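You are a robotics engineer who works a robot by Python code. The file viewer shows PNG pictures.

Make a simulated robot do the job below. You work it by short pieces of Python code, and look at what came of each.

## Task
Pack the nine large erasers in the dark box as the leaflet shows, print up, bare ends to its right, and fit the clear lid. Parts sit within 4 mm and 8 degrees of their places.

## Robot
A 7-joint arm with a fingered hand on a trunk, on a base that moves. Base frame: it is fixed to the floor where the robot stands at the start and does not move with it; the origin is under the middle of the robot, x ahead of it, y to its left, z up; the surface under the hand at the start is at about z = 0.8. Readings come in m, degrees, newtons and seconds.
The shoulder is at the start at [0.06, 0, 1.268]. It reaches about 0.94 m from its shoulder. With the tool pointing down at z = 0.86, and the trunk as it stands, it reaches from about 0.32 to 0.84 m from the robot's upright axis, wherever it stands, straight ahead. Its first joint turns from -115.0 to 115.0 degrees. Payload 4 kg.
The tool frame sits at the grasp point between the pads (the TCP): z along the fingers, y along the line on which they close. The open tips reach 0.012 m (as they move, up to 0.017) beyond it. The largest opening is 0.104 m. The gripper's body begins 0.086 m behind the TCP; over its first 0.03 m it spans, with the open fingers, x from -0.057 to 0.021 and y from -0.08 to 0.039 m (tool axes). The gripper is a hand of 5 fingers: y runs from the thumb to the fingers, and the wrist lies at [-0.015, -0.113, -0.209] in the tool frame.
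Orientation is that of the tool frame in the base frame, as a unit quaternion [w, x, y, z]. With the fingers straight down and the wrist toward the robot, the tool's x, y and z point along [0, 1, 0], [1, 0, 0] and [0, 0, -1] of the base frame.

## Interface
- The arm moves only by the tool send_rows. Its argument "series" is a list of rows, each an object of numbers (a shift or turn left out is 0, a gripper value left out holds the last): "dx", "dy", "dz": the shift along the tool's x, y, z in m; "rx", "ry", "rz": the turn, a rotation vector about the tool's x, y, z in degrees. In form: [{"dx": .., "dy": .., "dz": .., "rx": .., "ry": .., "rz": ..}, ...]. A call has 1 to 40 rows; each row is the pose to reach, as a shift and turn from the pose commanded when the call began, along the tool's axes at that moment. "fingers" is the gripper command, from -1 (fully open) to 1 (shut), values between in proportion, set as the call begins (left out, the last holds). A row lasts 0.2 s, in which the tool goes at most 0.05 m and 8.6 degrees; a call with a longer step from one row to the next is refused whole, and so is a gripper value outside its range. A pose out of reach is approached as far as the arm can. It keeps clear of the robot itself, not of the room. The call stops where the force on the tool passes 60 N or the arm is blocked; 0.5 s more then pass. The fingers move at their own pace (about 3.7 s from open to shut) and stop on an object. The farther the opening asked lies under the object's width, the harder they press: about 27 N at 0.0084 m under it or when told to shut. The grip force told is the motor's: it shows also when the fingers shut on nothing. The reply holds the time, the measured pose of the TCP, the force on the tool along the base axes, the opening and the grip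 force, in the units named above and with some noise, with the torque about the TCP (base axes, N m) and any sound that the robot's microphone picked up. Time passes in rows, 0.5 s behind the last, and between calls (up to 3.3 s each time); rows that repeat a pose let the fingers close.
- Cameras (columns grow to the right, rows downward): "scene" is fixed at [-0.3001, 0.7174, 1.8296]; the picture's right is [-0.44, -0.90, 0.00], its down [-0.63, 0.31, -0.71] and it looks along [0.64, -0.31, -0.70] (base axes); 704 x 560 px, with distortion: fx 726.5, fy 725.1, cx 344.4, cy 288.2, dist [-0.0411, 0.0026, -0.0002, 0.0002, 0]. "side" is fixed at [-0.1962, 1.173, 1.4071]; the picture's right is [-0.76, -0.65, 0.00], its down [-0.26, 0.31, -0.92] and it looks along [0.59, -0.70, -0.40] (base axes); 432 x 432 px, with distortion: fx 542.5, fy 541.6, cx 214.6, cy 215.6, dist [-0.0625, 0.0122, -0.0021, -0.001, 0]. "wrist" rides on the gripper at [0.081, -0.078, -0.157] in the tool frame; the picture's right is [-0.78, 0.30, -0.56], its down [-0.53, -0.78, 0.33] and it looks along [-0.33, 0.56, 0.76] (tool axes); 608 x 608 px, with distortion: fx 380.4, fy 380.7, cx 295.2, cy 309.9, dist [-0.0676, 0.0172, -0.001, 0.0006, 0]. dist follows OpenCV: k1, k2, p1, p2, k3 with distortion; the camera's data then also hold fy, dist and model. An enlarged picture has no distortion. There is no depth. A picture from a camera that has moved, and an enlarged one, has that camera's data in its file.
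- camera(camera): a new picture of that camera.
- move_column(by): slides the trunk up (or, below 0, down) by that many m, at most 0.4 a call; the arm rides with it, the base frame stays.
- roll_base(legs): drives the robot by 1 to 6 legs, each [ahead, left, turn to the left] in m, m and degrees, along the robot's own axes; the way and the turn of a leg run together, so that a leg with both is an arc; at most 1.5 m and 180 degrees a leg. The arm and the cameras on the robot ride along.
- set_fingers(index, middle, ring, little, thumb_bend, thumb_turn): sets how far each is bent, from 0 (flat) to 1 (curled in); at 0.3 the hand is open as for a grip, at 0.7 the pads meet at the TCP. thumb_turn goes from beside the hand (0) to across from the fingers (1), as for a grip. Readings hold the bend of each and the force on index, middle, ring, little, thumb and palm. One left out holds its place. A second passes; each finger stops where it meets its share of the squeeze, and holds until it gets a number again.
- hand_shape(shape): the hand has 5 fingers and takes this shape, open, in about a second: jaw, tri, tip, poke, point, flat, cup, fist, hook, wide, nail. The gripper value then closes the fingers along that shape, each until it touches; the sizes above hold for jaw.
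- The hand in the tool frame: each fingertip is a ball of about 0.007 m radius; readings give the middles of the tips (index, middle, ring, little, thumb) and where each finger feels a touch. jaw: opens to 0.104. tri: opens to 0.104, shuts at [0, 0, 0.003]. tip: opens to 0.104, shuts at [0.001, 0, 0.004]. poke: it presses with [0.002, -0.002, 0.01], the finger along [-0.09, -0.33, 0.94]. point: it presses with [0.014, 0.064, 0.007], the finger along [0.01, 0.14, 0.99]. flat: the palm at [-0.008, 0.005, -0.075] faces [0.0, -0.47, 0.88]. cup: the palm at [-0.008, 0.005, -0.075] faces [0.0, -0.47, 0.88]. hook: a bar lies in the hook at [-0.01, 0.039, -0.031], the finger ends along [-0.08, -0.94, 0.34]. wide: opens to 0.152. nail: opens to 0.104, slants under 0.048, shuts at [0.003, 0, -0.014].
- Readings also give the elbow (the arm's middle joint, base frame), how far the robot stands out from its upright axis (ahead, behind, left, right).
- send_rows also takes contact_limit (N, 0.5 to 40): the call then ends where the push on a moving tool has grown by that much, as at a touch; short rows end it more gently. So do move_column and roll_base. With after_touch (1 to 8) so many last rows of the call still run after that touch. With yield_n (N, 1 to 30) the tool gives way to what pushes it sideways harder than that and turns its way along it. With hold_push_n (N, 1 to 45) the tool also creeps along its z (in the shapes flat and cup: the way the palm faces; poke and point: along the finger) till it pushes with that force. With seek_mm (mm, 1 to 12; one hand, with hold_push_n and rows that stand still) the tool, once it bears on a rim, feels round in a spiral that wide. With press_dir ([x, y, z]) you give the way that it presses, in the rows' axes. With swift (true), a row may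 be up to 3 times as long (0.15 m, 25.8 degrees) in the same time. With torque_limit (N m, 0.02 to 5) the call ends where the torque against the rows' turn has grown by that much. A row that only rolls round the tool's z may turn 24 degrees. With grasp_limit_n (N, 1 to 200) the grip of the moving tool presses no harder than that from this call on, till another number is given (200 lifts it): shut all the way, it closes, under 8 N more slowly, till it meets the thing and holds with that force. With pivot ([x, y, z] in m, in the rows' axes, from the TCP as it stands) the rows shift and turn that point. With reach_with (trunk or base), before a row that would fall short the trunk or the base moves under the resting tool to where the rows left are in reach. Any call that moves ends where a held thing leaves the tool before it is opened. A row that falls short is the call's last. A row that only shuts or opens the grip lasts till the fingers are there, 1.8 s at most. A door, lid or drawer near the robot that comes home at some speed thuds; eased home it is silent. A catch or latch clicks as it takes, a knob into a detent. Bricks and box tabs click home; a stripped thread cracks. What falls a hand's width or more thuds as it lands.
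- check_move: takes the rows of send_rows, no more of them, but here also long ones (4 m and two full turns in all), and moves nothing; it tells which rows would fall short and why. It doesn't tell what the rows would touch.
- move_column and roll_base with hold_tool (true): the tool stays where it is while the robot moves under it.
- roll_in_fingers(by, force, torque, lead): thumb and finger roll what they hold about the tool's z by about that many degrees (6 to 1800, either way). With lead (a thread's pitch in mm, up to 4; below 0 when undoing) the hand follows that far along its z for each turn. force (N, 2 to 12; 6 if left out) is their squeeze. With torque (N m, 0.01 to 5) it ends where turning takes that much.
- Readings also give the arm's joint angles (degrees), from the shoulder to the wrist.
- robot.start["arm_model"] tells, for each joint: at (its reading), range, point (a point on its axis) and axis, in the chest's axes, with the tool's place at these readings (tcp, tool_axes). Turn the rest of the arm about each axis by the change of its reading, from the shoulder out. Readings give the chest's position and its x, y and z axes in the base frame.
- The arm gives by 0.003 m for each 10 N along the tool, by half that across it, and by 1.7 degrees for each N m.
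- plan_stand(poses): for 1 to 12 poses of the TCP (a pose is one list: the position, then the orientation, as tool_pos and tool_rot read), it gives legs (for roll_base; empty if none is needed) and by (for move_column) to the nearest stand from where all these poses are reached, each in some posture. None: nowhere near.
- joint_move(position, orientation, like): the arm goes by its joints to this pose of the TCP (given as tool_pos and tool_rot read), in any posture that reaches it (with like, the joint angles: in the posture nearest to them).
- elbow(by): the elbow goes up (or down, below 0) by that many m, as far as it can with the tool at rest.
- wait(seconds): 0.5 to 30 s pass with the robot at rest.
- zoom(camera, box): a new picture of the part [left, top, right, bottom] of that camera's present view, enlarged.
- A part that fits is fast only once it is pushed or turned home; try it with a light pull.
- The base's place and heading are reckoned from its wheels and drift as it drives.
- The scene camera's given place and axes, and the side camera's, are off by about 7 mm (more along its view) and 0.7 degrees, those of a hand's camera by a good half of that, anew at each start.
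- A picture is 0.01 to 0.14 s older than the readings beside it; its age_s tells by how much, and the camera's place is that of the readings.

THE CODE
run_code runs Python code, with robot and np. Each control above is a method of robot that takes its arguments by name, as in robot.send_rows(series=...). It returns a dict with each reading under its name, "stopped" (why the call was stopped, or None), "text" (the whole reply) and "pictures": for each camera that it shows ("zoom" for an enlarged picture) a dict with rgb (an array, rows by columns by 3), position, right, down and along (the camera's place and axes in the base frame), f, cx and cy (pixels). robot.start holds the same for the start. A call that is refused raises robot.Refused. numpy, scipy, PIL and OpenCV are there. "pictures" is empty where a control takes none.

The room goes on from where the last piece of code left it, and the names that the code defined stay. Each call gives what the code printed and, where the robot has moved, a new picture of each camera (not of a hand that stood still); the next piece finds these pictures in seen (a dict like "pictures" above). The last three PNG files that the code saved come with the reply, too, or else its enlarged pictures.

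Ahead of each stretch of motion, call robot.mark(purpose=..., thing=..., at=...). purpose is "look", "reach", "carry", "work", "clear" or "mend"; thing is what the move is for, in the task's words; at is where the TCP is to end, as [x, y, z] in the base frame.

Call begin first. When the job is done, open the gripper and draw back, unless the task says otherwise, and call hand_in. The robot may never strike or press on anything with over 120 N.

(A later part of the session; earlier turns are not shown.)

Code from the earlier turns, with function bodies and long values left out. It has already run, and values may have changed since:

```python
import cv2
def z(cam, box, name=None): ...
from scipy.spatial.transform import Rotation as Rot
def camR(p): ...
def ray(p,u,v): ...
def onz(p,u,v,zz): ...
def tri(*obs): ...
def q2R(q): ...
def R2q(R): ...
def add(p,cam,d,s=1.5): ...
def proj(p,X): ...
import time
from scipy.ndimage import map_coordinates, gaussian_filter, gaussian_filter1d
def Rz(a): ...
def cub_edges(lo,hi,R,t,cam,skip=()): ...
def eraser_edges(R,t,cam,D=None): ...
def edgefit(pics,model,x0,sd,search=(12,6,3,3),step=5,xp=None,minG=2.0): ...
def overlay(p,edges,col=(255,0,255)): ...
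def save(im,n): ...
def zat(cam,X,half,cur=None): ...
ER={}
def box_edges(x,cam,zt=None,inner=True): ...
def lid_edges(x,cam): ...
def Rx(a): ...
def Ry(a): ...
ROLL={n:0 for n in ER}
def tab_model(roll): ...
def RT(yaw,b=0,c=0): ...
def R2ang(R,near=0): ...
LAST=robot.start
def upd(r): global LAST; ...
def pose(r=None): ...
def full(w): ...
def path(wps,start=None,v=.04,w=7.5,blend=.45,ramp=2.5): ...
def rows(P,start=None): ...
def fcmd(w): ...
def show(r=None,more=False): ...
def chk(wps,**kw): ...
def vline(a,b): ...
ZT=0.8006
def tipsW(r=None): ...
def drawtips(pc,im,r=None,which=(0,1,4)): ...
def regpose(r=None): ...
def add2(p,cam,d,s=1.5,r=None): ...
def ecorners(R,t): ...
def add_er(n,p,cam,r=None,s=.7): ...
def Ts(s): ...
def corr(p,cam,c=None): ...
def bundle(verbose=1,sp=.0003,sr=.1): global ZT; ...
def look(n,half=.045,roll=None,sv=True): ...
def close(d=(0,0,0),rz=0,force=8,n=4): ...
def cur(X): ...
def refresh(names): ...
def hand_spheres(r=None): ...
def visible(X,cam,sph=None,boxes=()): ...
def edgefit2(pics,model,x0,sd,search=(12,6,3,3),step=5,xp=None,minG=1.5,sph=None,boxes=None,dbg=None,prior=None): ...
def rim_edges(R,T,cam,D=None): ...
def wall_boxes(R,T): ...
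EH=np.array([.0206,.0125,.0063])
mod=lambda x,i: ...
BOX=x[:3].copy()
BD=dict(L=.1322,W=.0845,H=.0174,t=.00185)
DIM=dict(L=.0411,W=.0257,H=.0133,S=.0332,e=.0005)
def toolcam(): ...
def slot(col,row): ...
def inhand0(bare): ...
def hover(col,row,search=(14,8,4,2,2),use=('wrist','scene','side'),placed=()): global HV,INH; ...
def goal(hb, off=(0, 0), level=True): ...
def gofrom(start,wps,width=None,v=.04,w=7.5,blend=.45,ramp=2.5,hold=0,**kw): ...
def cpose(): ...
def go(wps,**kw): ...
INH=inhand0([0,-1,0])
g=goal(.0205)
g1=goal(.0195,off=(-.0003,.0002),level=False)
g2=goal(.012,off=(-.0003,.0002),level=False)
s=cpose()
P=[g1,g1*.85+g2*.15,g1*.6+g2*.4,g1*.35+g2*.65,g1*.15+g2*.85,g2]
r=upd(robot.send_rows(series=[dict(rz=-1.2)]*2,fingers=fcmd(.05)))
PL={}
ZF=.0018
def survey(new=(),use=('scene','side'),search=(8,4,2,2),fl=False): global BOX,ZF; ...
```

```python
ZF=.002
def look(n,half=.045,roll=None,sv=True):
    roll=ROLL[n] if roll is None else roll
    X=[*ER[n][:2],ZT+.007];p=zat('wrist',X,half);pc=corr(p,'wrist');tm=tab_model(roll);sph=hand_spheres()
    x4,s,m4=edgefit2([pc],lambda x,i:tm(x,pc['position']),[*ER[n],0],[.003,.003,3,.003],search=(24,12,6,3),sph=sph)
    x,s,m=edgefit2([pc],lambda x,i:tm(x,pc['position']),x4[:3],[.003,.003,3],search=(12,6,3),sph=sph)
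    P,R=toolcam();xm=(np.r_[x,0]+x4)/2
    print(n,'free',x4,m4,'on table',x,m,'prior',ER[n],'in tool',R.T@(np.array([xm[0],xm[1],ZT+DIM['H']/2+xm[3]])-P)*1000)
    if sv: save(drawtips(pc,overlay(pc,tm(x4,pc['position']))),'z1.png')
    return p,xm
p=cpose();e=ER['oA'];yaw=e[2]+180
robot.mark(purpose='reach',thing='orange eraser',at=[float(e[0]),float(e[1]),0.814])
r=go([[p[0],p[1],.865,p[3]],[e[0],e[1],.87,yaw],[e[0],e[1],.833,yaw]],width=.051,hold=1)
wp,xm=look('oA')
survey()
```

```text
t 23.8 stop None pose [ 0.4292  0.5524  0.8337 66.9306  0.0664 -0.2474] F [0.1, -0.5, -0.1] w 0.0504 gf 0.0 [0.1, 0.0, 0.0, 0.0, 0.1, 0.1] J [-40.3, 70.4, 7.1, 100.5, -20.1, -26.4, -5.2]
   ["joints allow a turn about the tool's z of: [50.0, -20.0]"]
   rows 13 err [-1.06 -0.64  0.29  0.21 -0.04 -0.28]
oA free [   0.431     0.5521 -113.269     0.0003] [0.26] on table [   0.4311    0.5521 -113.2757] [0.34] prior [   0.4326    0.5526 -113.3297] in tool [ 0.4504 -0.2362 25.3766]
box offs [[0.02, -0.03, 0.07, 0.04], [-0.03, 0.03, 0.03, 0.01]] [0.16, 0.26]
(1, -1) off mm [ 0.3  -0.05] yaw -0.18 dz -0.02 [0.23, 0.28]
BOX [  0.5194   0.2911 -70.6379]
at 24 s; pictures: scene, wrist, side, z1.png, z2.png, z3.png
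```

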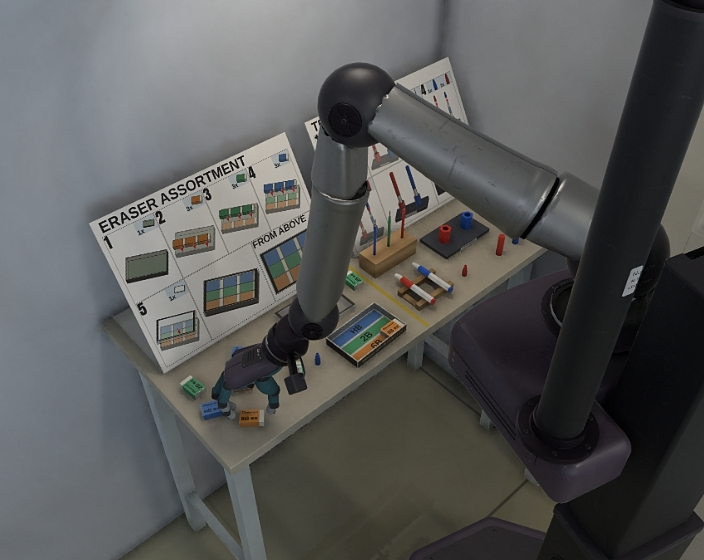

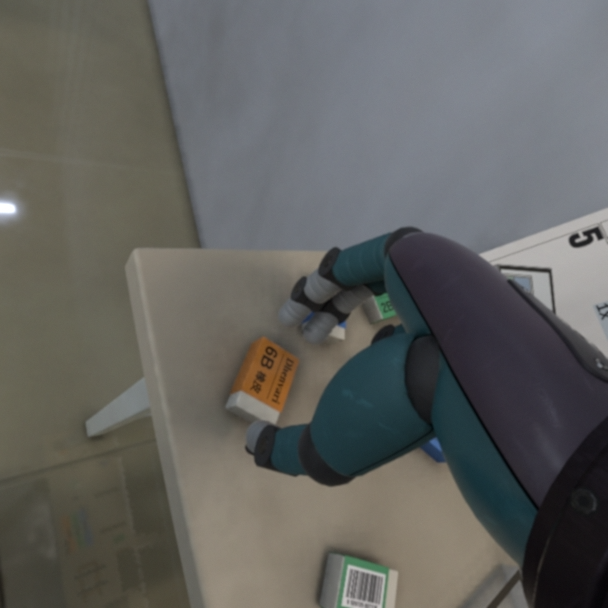

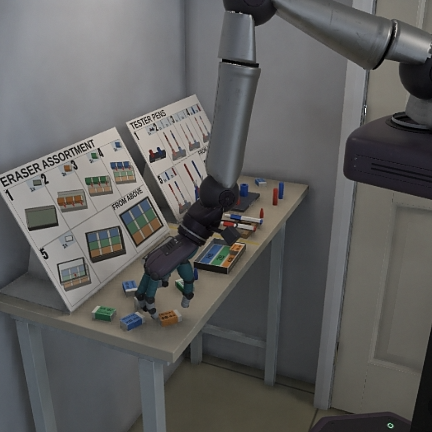

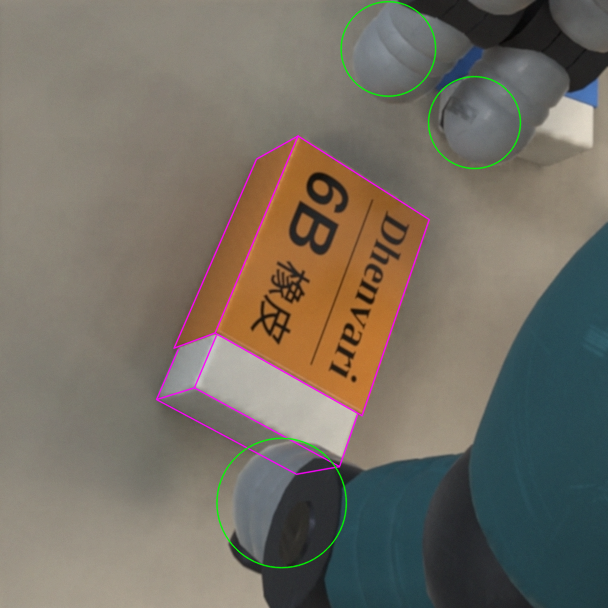

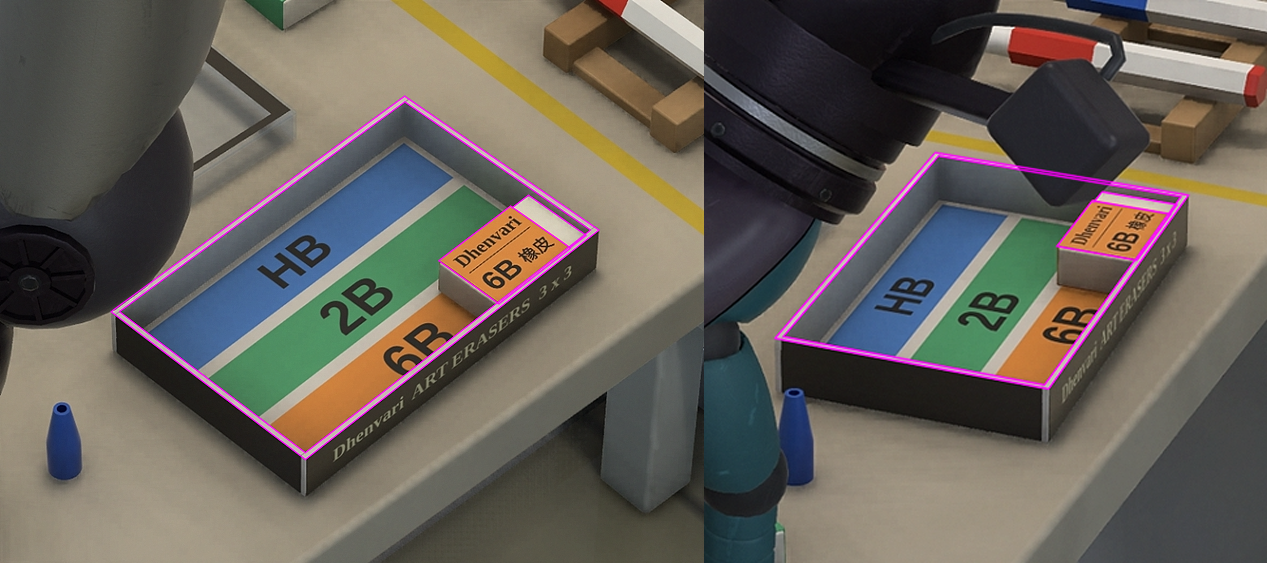

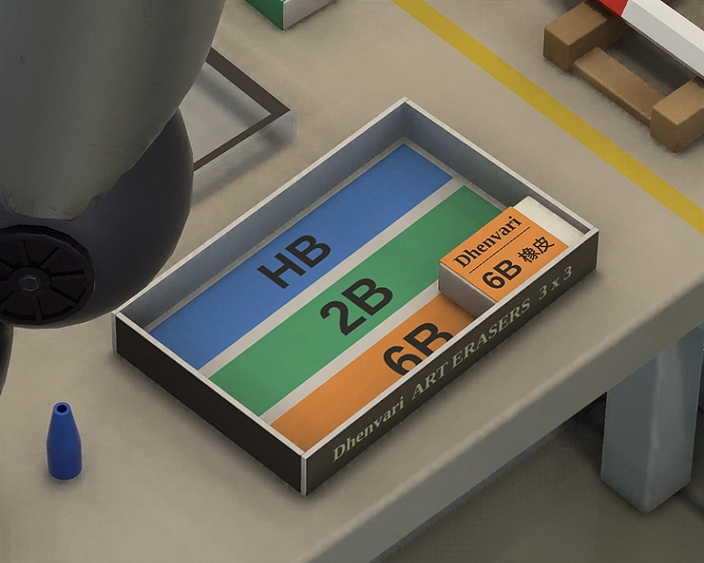

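```python
def pick(xm,flip,depth=.0072,force=6):
    yaw=(xm[2]+(180 if flip else 0)+160)%360-160;R=RT(yaw)
    P=np.array([xm[0],xm[1],ZT+DIM['H']/2+xm[3]])-R@[0,-.0006,depth]
    go([[*P,yaw]],v=.012,ramp=1.5)
    return close(force=force,n=2)
def slotpose(col,row,hb):
    Rb=Rz(BOX[2]);te=np.array([*BOX[:2],ZT])+Rb@[*slot(col,row),hb+DIM['H']/2];R=Rb@INH[0].T
    return np.array([*(te-R@INH[1]),*R2ang(R,20)])
def carry(name,col,row,zc=.868):
    assert min(LAST['finger forces'][0]+LAST['finger forces'][1],LAST['finger forces'][4])>2 and LAST['gripper_width']>.015
    p=cpose();g=slotpose(col,row,.0225)
    robot.mark(purpose='carry',thing=name,at=[float(g[0]),float(g[1]),0.827])
    go([[p[0],p[1],zc,p[3]+.05*(g[3]-p[3])],[g[0],g[1],zc,g[3]],g],hold=2)
    return hover(col,row)
pick(xm,True)
INH=inhand0([0,-1,0])
x=carry('orange eraser',-1,-1)
```

```text
t 24.7 stop None pose [ 0.4295  0.5542  0.8143 66.9306  0.0435 -0.3597] F [-0.1, -0.1, 0.6] w 0.0504 gf 0.1 [0.1, 0.0, 0.0, 0.0, 0.0, 0.1] J [-40.8, 73.3, 6.8, 98.4, -19.8, -27.2, -5.5]
   ["joints allow a turn about the tool's z of: [50.0, -20.0]"]
   rows 3 err [-2.23 -0.14 -1.27  0.21 -0.03 -0.23]
t 26.4 stop None pose [ 0.4295  0.5543  0.8142 66.9306  0.0435 -0.3597] F [-0.2, -0.5, -1.0] w 0.0371 gf 6.2 [3.2, 3.2, 0.0, 0.0, 6.4, 0.1] J [-40.8, 73.3, 6.8, 98.4, -19.7, -27.2, -5.5]
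   ['mean force: [0.02, -0.21, 0.07]', 'touch: [[0.0092, 0.0206, 0.0037], [-0.0077, 0.0194, 0.0041], -, -, [-0.0005, -0.0224, 0.0024]]', "joints allow a turn about the tool's z of: [50.0, -20.0]"]
[[  8.9  25.    3.8]
 [ -7.2  24.4   4.2]
 [  0.1 -26.9   2.8]]
t 29.0 stop None pose [  0.4805   0.3252   0.8398 109.1129  -0.0571   0.339 ] F [0.2, 0.1, -0.7] w 0.037 gf 6.2 [3.3, 3.1, 0.1, 0.0, 6.4, 0.0] J [-4.4, 69.4, 5.6, 98.7, -120.9, -36.2, 22.1]
   ['mean force: [0.46, -0.32, -0.84]', 'touch: [[0.0097, 0.0198, 0.0046], [-0.0085, 0.0206, 0.0033], -, -, [0.0001, -0.0218, 0.0033]]', "joints allow a turn about the tool's z of: [20.0, -250.0]"]
   rows 12 err [-0.15  1.58  1.17 -0.32 -0.12  0.42]
off slot mm [-0.95  3.19] bottom over rim 7.72 rot [-1.4  -1.02 -0.99] sd [0.18 0.14 0.24] [0.51 0.56 0.37] res [0.48, 0.32, 0.27]
cam offs [[-2.11, -1.08, -0.6, 0.05], [-0.02, -0.1, 0.11, -0.04], [-0.21, 0.27, 0.07, -0.01]] in hand [-0.44 -1.89  6.36] tool [0.4793 0.325  0.8386] [109.04  -0.12   0.42]
at 29 s; pictures: scene, wrist, side, z1.png, z2.png
```

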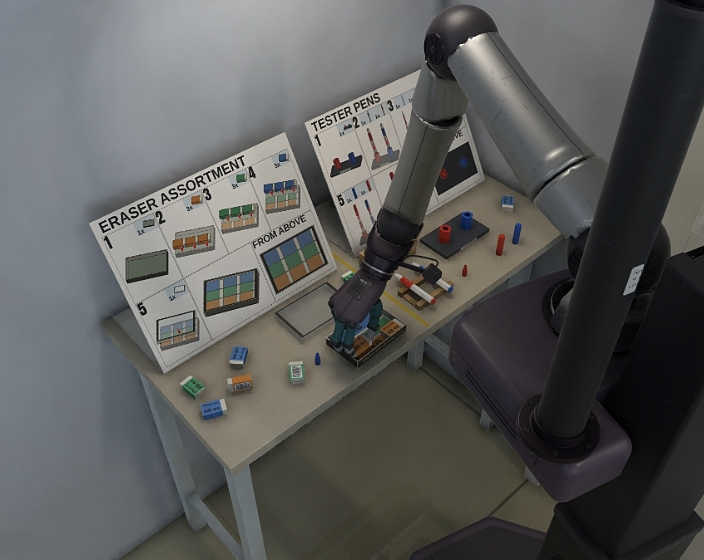

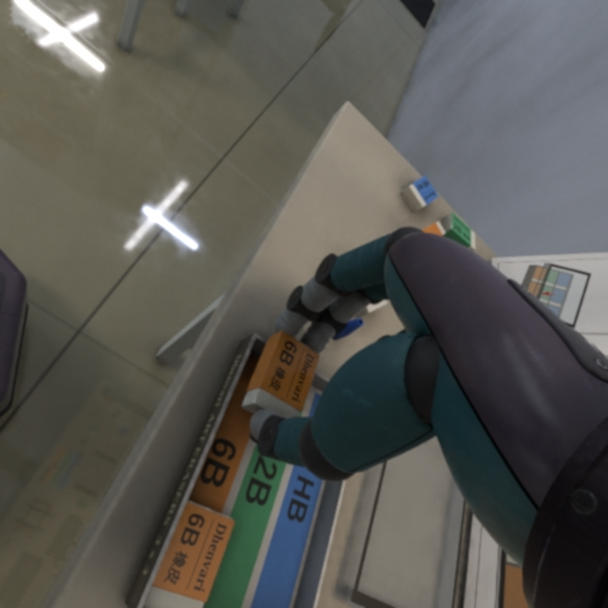

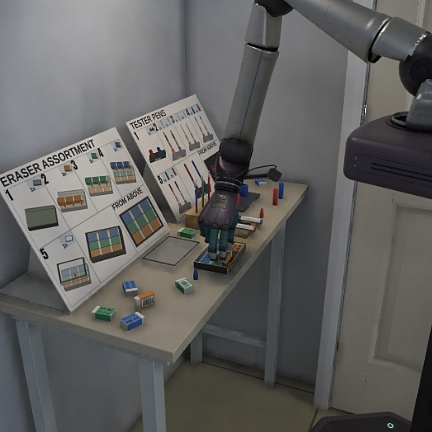

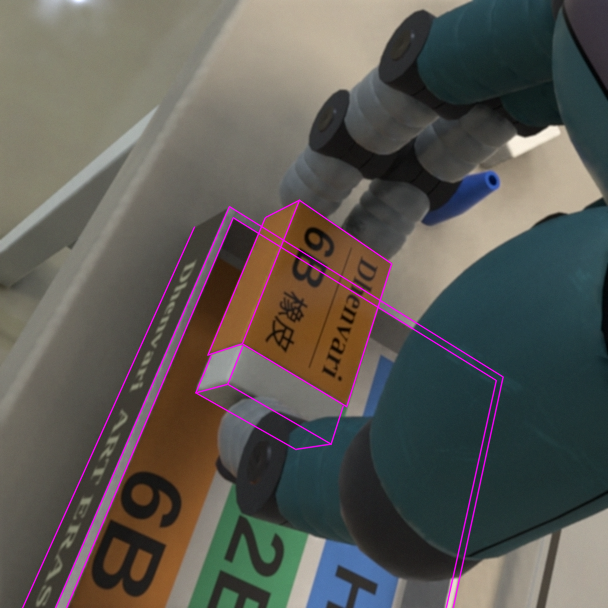

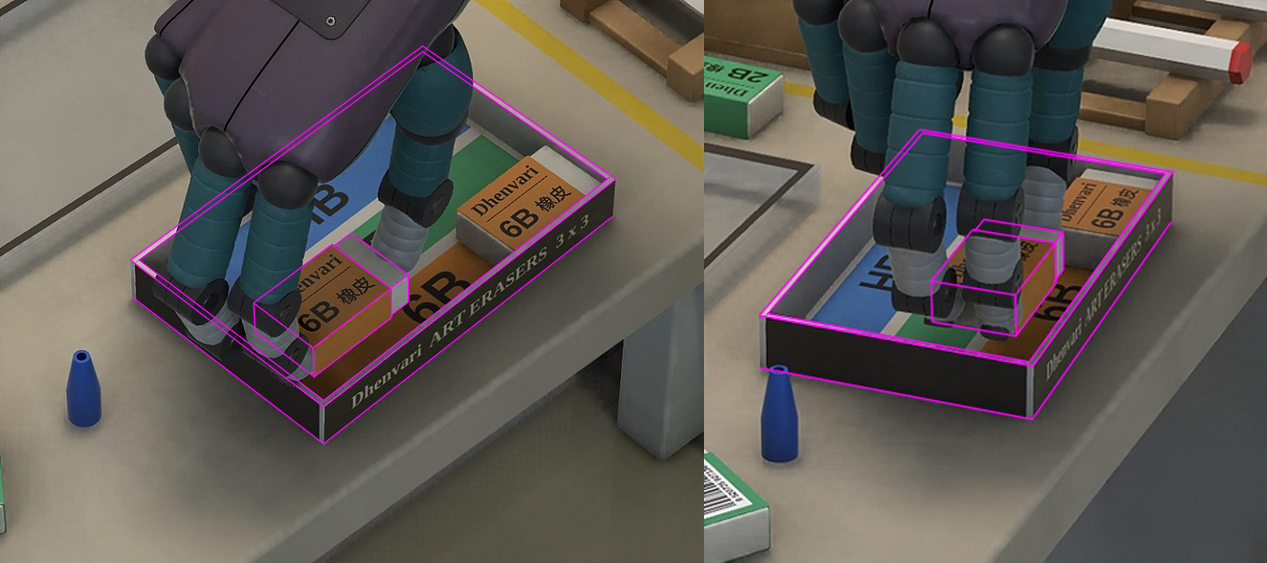

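```python
def align(hb=.0188,off=(0,0),gy=.6,gt=.6):
    s=cpose();g0=goal(hb,off);ang=s[3:]+(g0[3:]-s[3:])*[gy,gt,gt]
    te=HV['Tb']+HV['Rb']@[*(slot(HV['col'],HV['row'])+off),hb+DIM['H']/2]
    return s,np.array([*(te-RT(*ang)@INH[1]),*ang])
def stage1(off=(0,0),hb=.0188,**kw):
    s,g=align(hb,off,**kw);m=(s+g)/2;m[:2]=s[:2]*.25+g[:2]*.75
    upd(robot.send_rows(series=rows([m,g,g],s)));show()
    return hover(HV['col'],HV['row'],search=(8,4,2,2))
def stage2(off=(0,0),hb=.0125,lim=2.5,gy=.5,gt=.3):
    s,g=align(hb,off,gy=gy,gt=gt);P=[]
    for f in (.05,.25,.55,.8,1):
        q=g.copy();q[2]=s[2]+(g[2]-s[2])*f;P.append(q)
    upd(robot.send_rows(series=rows(P,s),contact_limit=lim));show()
    return hover(HV['col'],HV['row'],search=(8,4,2,2))
x=stage1(off=(.0003,.0003))
```

```text
t 29.9 stop None pose [  0.4766   0.3225   0.8337 109.5816   0.6623  -0.4674] F [-0.2, -0.9, -0.3] w 0.0371 gf 6.2 [3.1, 3.2, 0.0, 0.1, 6.2, 0.0] J [-3.2, 70.4, 6.3, 98.7, -120.4, -35.9, 19.6]
   ['touch: [[0.0086, 0.0205, 0.0046], [-0.0088, 0.0202, 0.0039], -, -, [-0.001, -0.0221, 0.0036]]', "joints allow a turn about the tool's z of: [20.0, -250.0]"]
off slot mm [ 0.15 -2.94] bottom over rim 2.02 rot [-0.85 -0.66  1.01] sd [0.2  0.18 0.26] [0.53 0.57 0.4 ] res [0.48, 0.35, 0.29]
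cam offs [[1.79, -0.88, -0.22, 0.02], [-0.12, -0.02, 0.13, -0.01], [-0.02, 0.18, 0.04, -0.03]] in hand [-1.   -2.04  6.08] tool [0.4772 0.322  0.833 ] [109.55   0.5   -0.26]
at 30 s; pictures: scene, wrist, side, z1.png, z2.png
```

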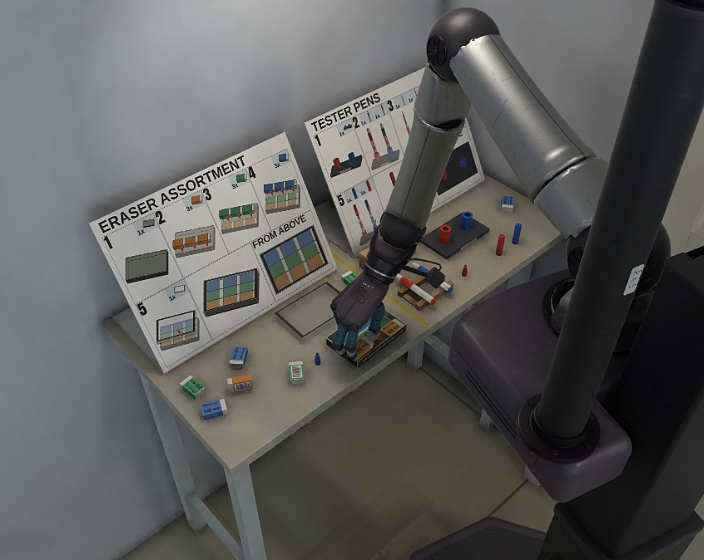

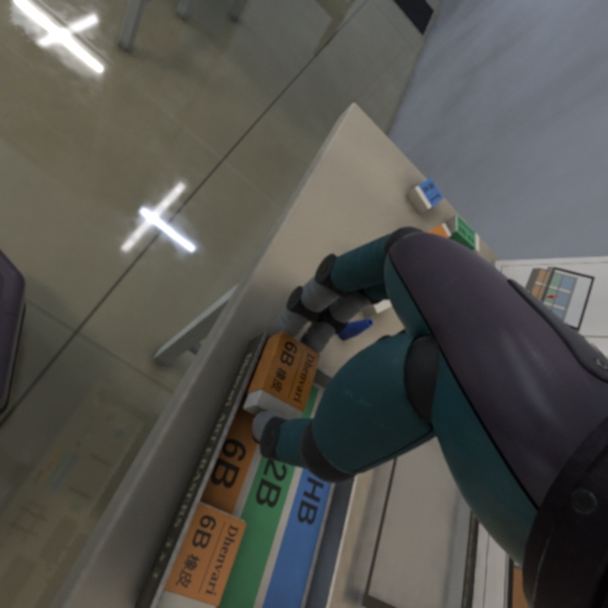

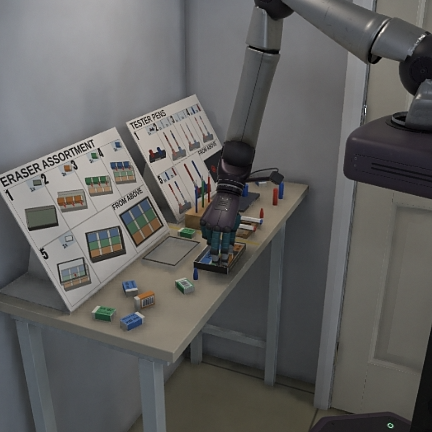

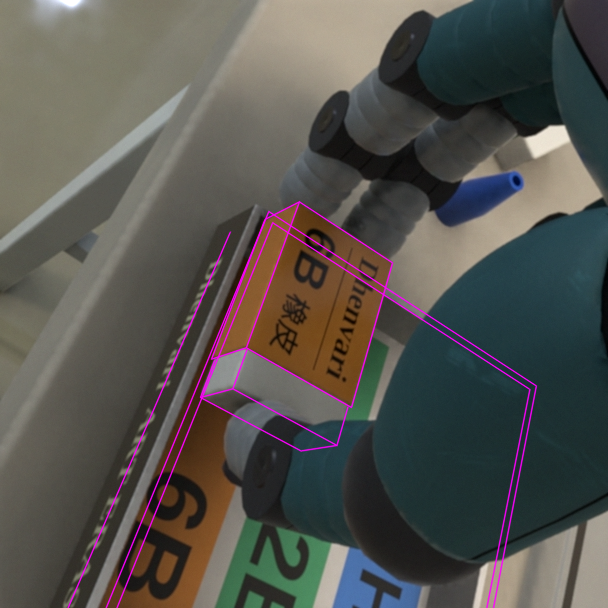

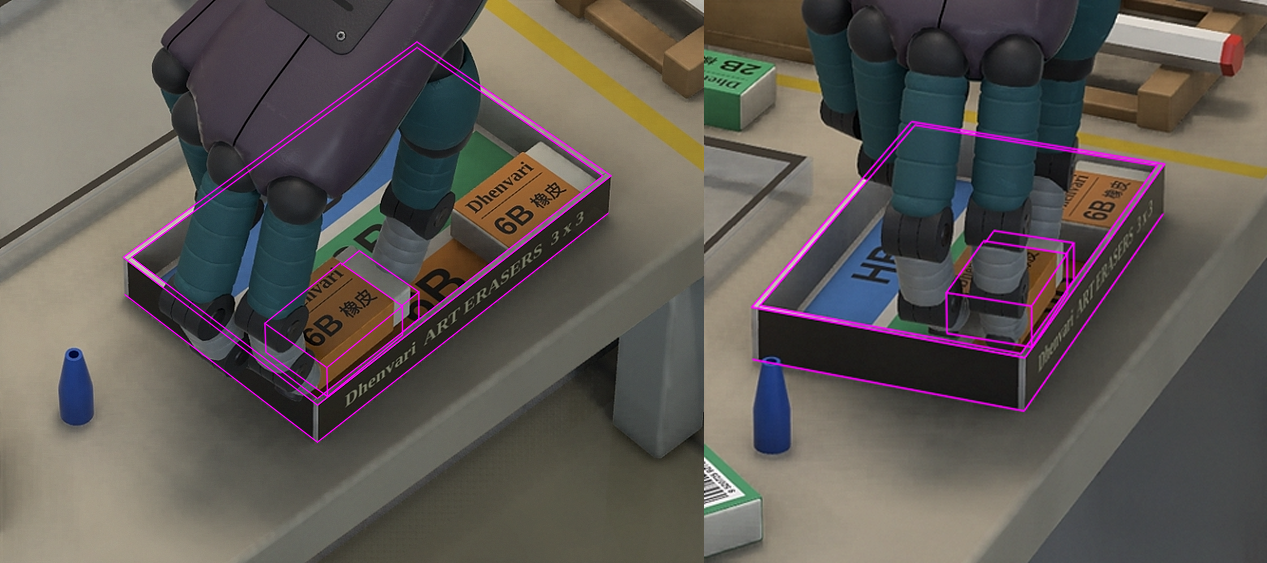

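```python
def coarse(p,E,sph,bx,rng=.005,st=.00025,axes=np.eye(3)[:2],cap=8):
    im=p['rgb'].astype(float);gx=gaussian_filter(im,(1.3,1.3,0),order=(0,1,0));gy=gaussian_filter(im,(1.3,1.3,0),order=(1,0,0))
    Xs=[];Ns=[];Pol=[];Ws=[]
    for e in E:
        A,B,vis,w=e[:4]
        if not vis: continue
        a,b=proj(p,A),proj(p,B);ln=np.linalg.norm(b-a)
        if ln<8: continue
        tt=(b-a)/ln;n=np.array([-tt[1],tt[0]]);X=A+np.linspace(.02,.98,int(min(200,max(2,ln/4))))[:,None]*(B-A)
        c=proj(p,X);X=X[visible(X,p['position'],sph,bx)&(c>15).all(1)&(c<np.array(im.shape[1::-1])-15).all(1)]
        if not len(X): continue
        Xs.append(X);Ns+=[n]*len(X);Ws+=[w/np.sqrt(max(len(X),15))]*len(X);Pol+=[np.sign((proj(p,A+e[4]*.001)-a)@n) if len(e)>4 else 0]*len(X)
    X=np.vstack(Xs);N=np.array(Ns);Pol=np.array(Pol);Ws=np.array(Ws)
    g=np.arange(-rng,rng+1e-9,st);O=np.array([a*axes[0]+b*axes[1] for a in g for b in g])
    c=np.round(proj(p,X[None]+O[:,None])).astype(int);u=np.clip(c[...,0],0,im.shape[1]-1);v=np.clip(c[...,1],0,im.shape[0]-1)
    D=gx[v,u]*N[None,:,0,None]+gy[v,u]*N[None,:,1,None]
    G=np.where(Pol==0,np.linalg.norm(D,axis=2),D.sum(2)/1.73*Pol)
    sc_=(np.tanh(G/cap)*Ws).sum(1)/Ws.sum();i=np.argmax(sc_)
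    return O[i],sc_[i]
def hover(col,row,search=None,use=('wrist','scene','side'),wbox=[150,235,420,505]):
    global INH,HV
    P,R=toolcam();Re,te=R@INH[0],P+R@INH[1];Rb=Rz(BOX[2]);Tb=np.array([*BOX[:2],ZT]);sph=hand_spheres()
    raw={'wrist':z('wrist',wbox),'scene':zat('scene',(Tb+te)/2,.085),'side':zat('side',(Tb+te)/2,.08)}
    pcs=[corr(raw[c],c) for c in use];pw=pcs[0]
    rv=lambda a:Rot.from_rotvec(a,degrees=True).as_matrix()
    o,s0=coarse(pw,eraser_edges(Re,te,pw['position']),sph,(),rng=.004)
    y,s,m=edgefit2([pw],lambda y,i:eraser_edges(rv(y[3:])@Re,te+y[:3],pw['position']),[*o,0,0,0],[.003,.003,.0007,2,2,3],search=(8,4,3),sph=sph)
    Re,te=rv(y[3:])@Re,te+y[:3]
    def others(R_,T_,cam,w=.5):
        return [(a,b,v and min(a[2],b[2])>T_[2]+.011,ww*w) for e in PL.values() for a,b,v,ww in eraser_edges(R_@Rz(e[2]),T_+R_@[e[0],e[1],ZF+DIM['H']/2],cam)]
    offs=[]
    for i,p in enumerate(pcs):
        o,s1=coarse(p,rim_edges(Rb,Tb,p['position'])+others(Rb,Tb,p['position']),sph,wall_boxes(Rb,Tb)+[(Re,te,EH+.001)],rng=.005 if i==0 else .0015);offs+=[*o,0]
    offs=np.array(offs);Rrel=Rb.T@Re;trel=Rb.T@(te-Tb-offs[:3])
    OT=[[e for e in others(np.eye(3),np.zeros(3),Rb.T@(p['position']-Tb),.3) if e[2]] if i==0 else [] for i,p in enumerate(pcs)]
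    def frames(x,i):
        o=x[6+4*i:10+4*i];R_=Rz(BOX[2]+o[3]);T_=Tb+o[:3]
        return R_,T_,R_@rv(x[3:6])@Rrel,T_+R_@x[:3]
    def mod(x,i):
        R_,T_,Re_,te_=frames(x,i);return rim_edges(R_,T_,pcs[i]['position'])+eraser_edges(Re_,te_,pcs[i]['position'])+[(R_@a+T_,R_@b+T_,v,w) for a,b,v,w in OT[i]]
    def bxs(x,i):
        R_,T_,Re_,te_=frames(x,i);return wall_boxes(R_,T_)+[(Re_,te_,EH)]+[(R_,T_+R_@[e[0],e[1],ZF+DIM['H']/2],EH) for e in PL.values()]
    def pri(x):
        R_,T_,Re_,te_=frames(x,0);return (R.T@(te_-P)-INH[1])/[.003,.003,.001]
    x,s,m=edgefit2(pcs,mod,[*trel,0,0,0,*offs],[.003]*3+[2]*3+[.0015,.0015,.0005,.3]*len(pcs),search=(3,3,2),sph=sph,boxes=bxs,prior=pri)
    R_,T_,Re_,te_=frames(x,0);INH=(R.T@Re_,R.T@(te_-P))
    rel=Rot.from_matrix(R_.T@Re_).as_rotvec(degrees=True)
    print('OFF SLOT mm',np.round((x[:2]-slot(col,row))*1000,2),'bottom over rim',round((x[2]-DIM['H']/2-BD['H'])*1000,2),'rot',np.round(rel,2),'res',m,'wrist only',np.round((trel[:2]-slot(col,row))*1000,2))
    print('   cam offs',np.round(x[6:].reshape(-1,4)*[1e3,1e3,1e3,1],2).tolist(),'in hand',np.round(INH[1]*1000,2),'tool',P,np.round(R2ang(R,20),2))
    HV=dict(P=P,R=R,Rb=R_,Tb=T_,Re=Re_,te=te_,col=col,row=row,raw=raw,off=x[:2]-slot(col,row),rel=rel,h=x[2]-DIM['H']/2)
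    ims=[overlay(p,[e[:4] for e in mod(x,i)]) for i,p in enumerate(pcs)]
    save(ims[0],'z1.png')
    if len(ims)>1: save(np.hstack([cv2.resize(im,(int(im.shape[1]*563/im.shape[0]),563),interpolation=cv2.INTER_CUBIC) for im in ims[1:]]),'z2.png')
    return x
t0=time.time();x=hover(-1,-1);print(time.time()-t0)
```

```text
OFF SLOT mm [0.08 0.46] bottom over rim 2.03 rot [-1.02 -0.68  1.02] res [0.44, 0.33, 0.26] wrist only [0.53 0.6 ]
   cam offs [[-1.45, -2.11, -0.14, 0.06], [-0.13, -0.02, 0.14, -0.0], [-0.05, 0.19, 0.05, -0.02]] in hand [-0.9  -2.08  6.  ] tool [0.4772 0.322  0.833 ] [109.55   0.5   -0.26]
4.709741830825806
at 30 s; pictures: z1.png, z2.png
```

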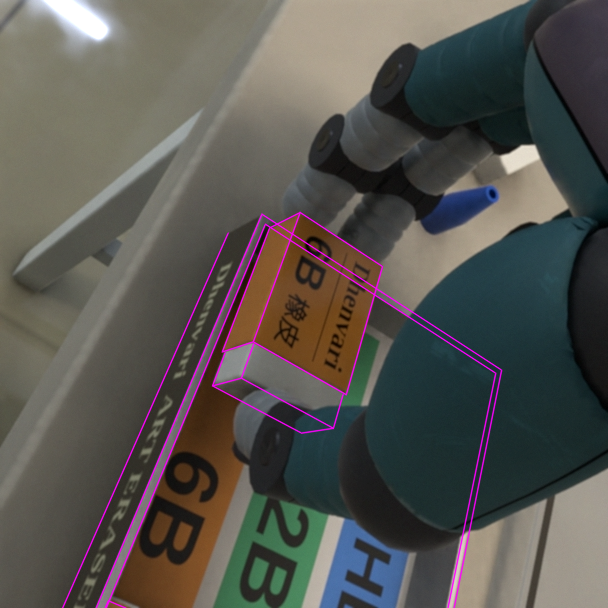

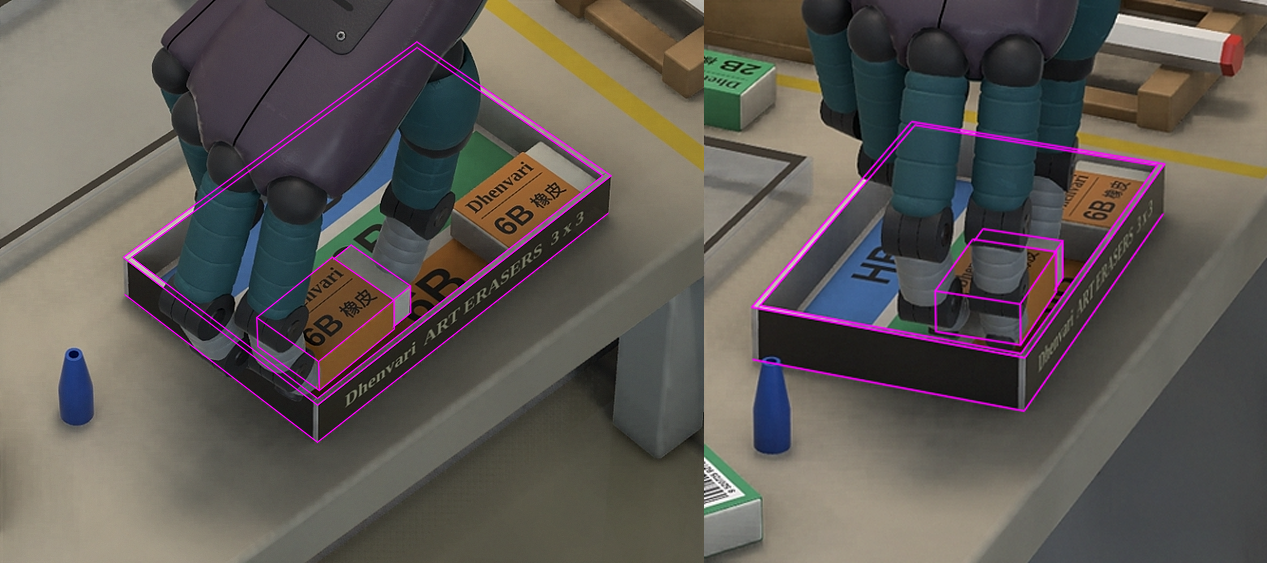

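```python
x=stage2(off=(.0002,.0002),hb=.013)
```

```text
t 31.3 stop None pose [  0.4756   0.3223   0.8277 108.9953   1.0179  -0.527 ] F [0.6, 0.6, 0.5] w 0.036 gf 6.5 [3.4, 4.1, 0.1, 0.0, 6.3, 0.0] J [-1.8, 71.7, 7.6, 98.5, -120.3, -34.6, 18.5]
   ['touch: [[0.0081, 0.0198, 0.004], [-0.0092, 0.0196, 0.0061], -, -, [-0.0002, -0.0226, 0.0029]]', "joints allow a turn about the tool's z of: [20.0, -250.0]"]
OFF SLOT mm [0.21 0.02] bottom over rim -4.34 rot [-0.27  0.38 -0.92] res [0.41, 0.27, 0.3] wrist only [ 0.45 -0.34]
   cam offs [[-2.23, -1.0, -0.18, 0.28], [-0.99, 0.08, 0.11, 0.2], [-1.0, 0.29, -0.01, 0.13]] in hand [-0.52 -2.26  6.17] tool [0.4762 0.3229 0.8268] [109.03   0.97  -0.62]
at 31 s; pictures: scene, wrist, side, z1.png, z2.png
```

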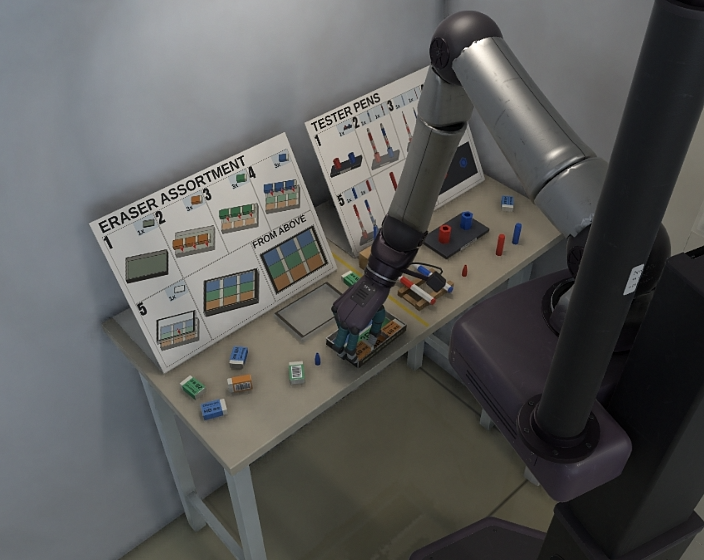

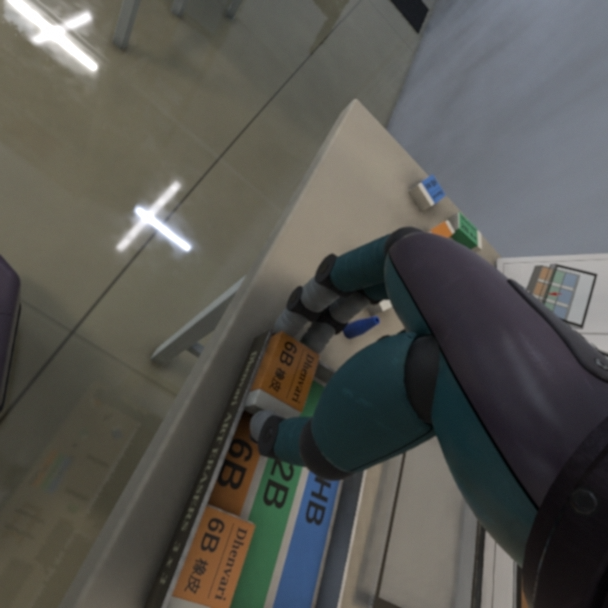

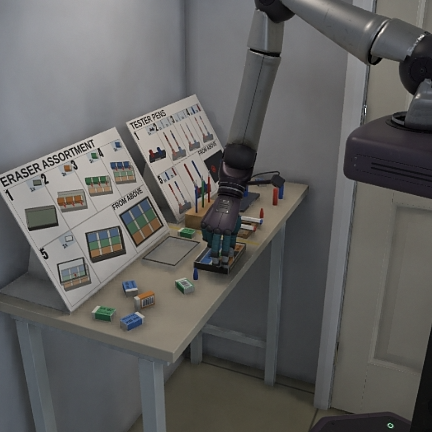

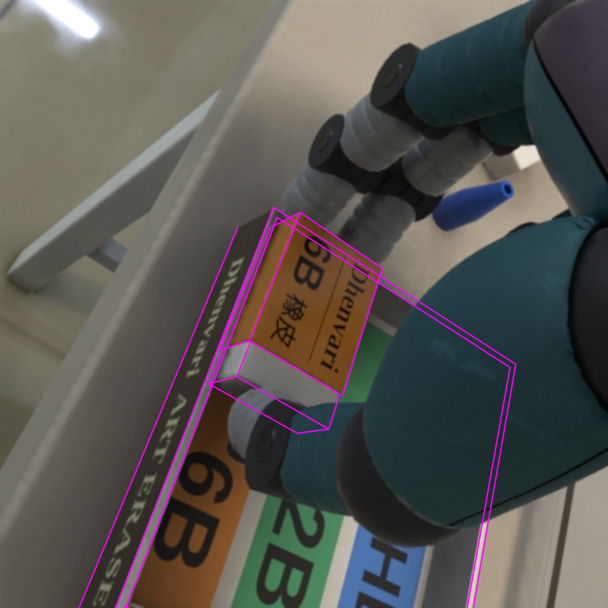

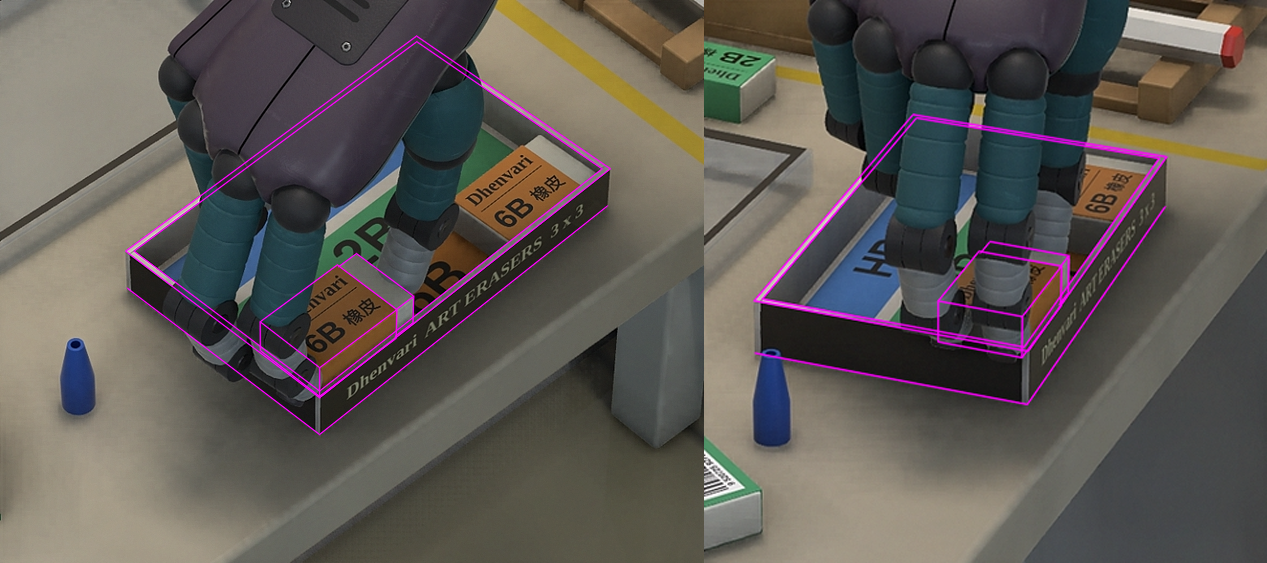

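```python
def release(name,rz=0,d=(0,0),up=.035):
    p=cpose();robot.mark(purpose='clear',thing=name,at=[float(p[0]),float(p[1]),float(p[2]+up)])
    q=p.copy();q[3]+=rz;q[:2]+=(Rz(BOX[2])@[d[0],d[1],0])[:2]
    P=[q,q,q]+[q+[0,0,up*f,0,0,0] for f in (.1,.45,.85,1)]
    upd(robot.send_rows(series=rows(P,p),fingers=fcmd(.05)));show()
BOX=BOX+[-.001,.0001,.2]
release('orange eraser',rz=.4)
survey([(-1,-1)],fl=True)
e=ER['oB']
print(robot.check_move(series=rows([[e[0],e[1],.87,77,-35],[e[0],e[1],.818,77,-35],[e[0],e[1],.85,77,-35],[.455,.5,.85,70,55],[.455,.5,.81,70,55],[.455,.5,.815,70,0],[.455,.5,.87,70,0],[.494,.282,.87,-70,0],[.494,.282,.827,-70,0]]))['text'])
```

```text
t 33.3 stop None pose [  0.4764   0.3223   0.8626 109.5816   1.3206  -0.2374] F [0.9, -0.2, -0.7] w 0.0505 gf 0.0 [0.1, 0.0, 0.1, 0.0, 0.1, 0.0] J [-2.9, 65.7, 6.5, 102.2, -120.9, -36.3, 20.5]
   ["joints allow a turn about the tool's z of: [30.0, -250.0]"]
box offs [[-0.03, -0.04, 0.07, 0.0], [-0.05, 0.15, 0.04, -0.01]] [0.31, 0.26]
(1, -1) off mm [0.31 0.07] yaw -0.05 dz -0.0 [0.23, 0.3]
(-1, -1) off mm [0.41 0.38] yaw -0.28 dz 0.3 [0.5, 0.15]
BOX [  0.5183   0.2911 -70.4357]
every row is in reach
fingertips at the last pose, as now bent (base frame): [[0.514, 0.255, 0.823], [0.497, 0.248, 0.823], [0.469, 0.28, 0.882], [0.458, 0.277, 0.889], [0.483, 0.313, 0.824]]
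at 33 s; pictures: scene, wrist, side, z2.png, z3.png
```

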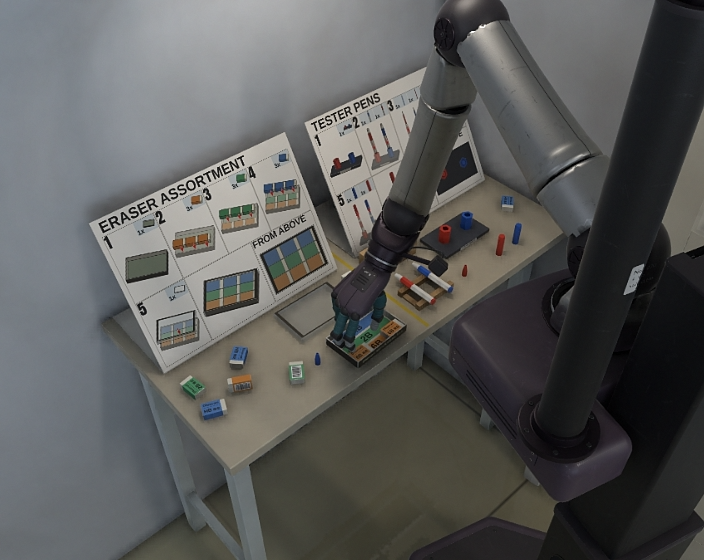

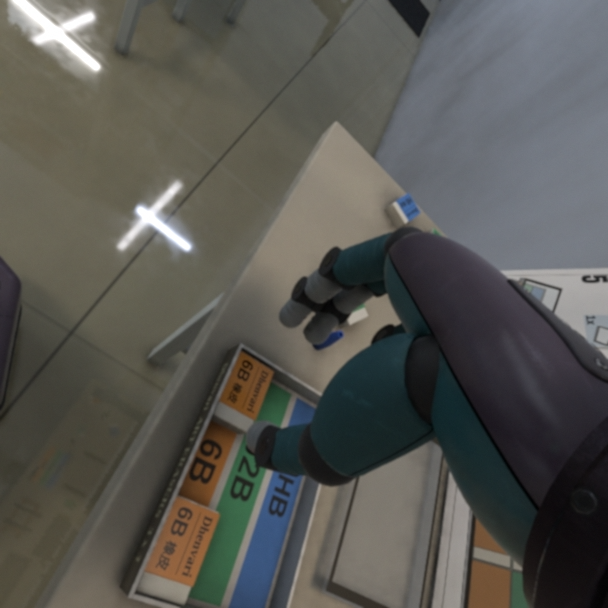

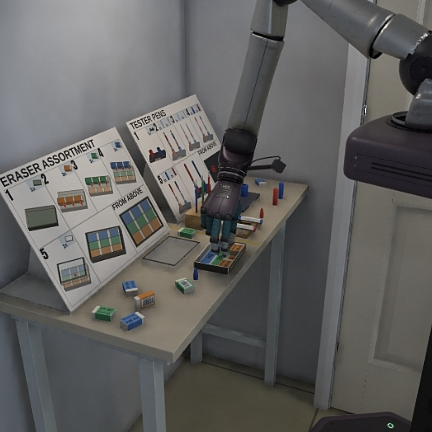

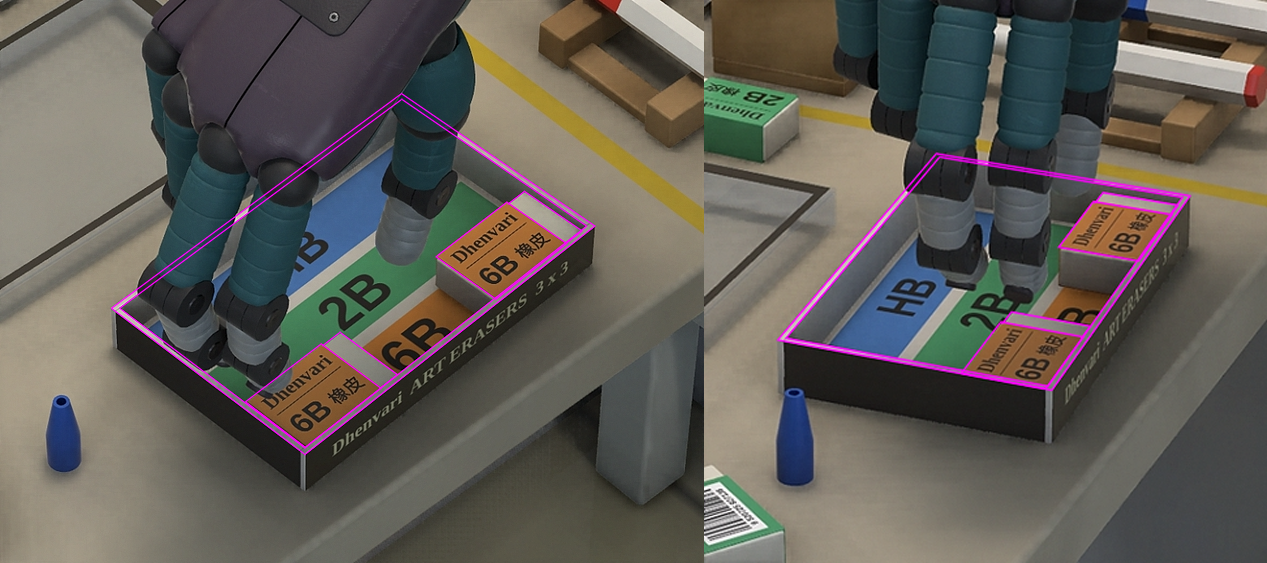

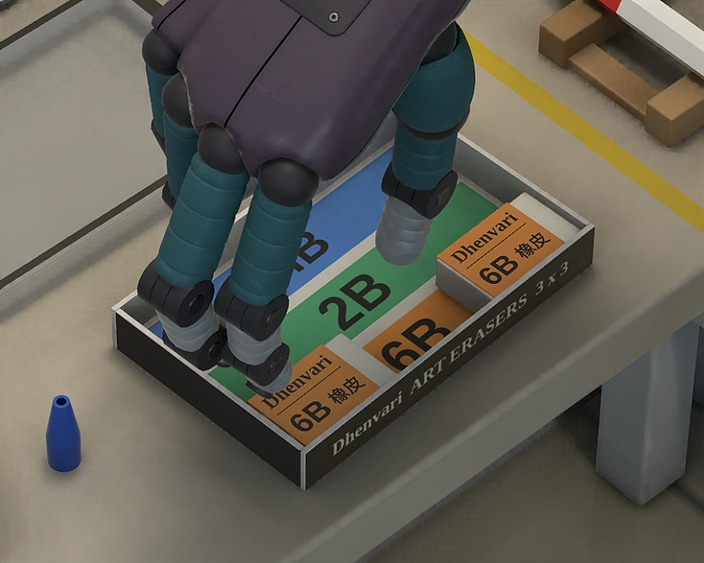

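```python
e=ER['oB']
robot.mark(purpose='reach',thing='orange eraser on its side',at=[float(e[0]),float(e[1]),0.818])
r=upd(robot.hand_shape(shape='tip'));print(r['fingertips'])
R=RT(e[2],-35);c=np.array([e[0]-.0015,e[1]-.0005,.843])-R@[0.001,0,.0035]
r=go([[c[0]+.005,c[1],.872,e[2],-35],[*c,e[2],-35]],width=.053,v=.03,hold=2);print(r['fingertips'],r['elbow'])
wp,xm=look('oB')
sa=zat('scene',pose()[:3]+[.02,0,.02],.08);sb=zat('side',pose()[:3]+[.02,0,.02],.09)
save(np.hstack([drawtips(corr(sa,'scene'),overlay(corr(sa,'scene'),[])),cv2.resize(drawtips(corr(sb,'side'),overlay(corr(sb,'side'),[])),(563,563),interpolation=cv2.INTER_CUBIC)]),'z3.png')
```

```text
[[-0.0002, 0.058, 0.002], [-0.0087, -0.0035, -0.0436], [-0.0255, -0.0068, -0.0546], [-0.0358, -0.008, -0.0613], [0.0006, -0.0584, 0.002]]
t 37.2 stop None pose [  0.5086   0.5481   0.848   77.3545 -35.0092   0.0155] F [-0.1, -0.2, -0.4] w 0.053 gf 0.1 [0.1, 0.1, 0.0, 0.0, 0.0, 0.0] J [-26.0, 84.0, 2.4, 63.0, -115.8, -54.1, 91.2]
   ['mean force: [-0.03, 0.36, 0.15]', "joints allow a turn about the tool's z of: [70.0, -50.0]"]
   rows 13 err [-0.4   2.42  0.91  0.19 -0.09 -0.12]
[[-0.0002, 0.0332, 0.004], [-0.0094, -0.0043, -0.0472], [-0.0255, -0.0068, -0.0546], [-0.037, -0.0077, -0.0618], [-0.0002, -0.0344, 0.0019]] [0.444, 0.3114, 1.305]
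oB free [ 0.5057  0.5448 77.4655  0.0053] [0.42] on table [ 0.5055  0.5473 76.7295] [0.89] prior [ 0.5072  0.5477 77.426 ] in tool [-19.093   -3.4397  30.3242]
at 37 s; pictures: scene, wrist, side, z1.png, z3.png
```

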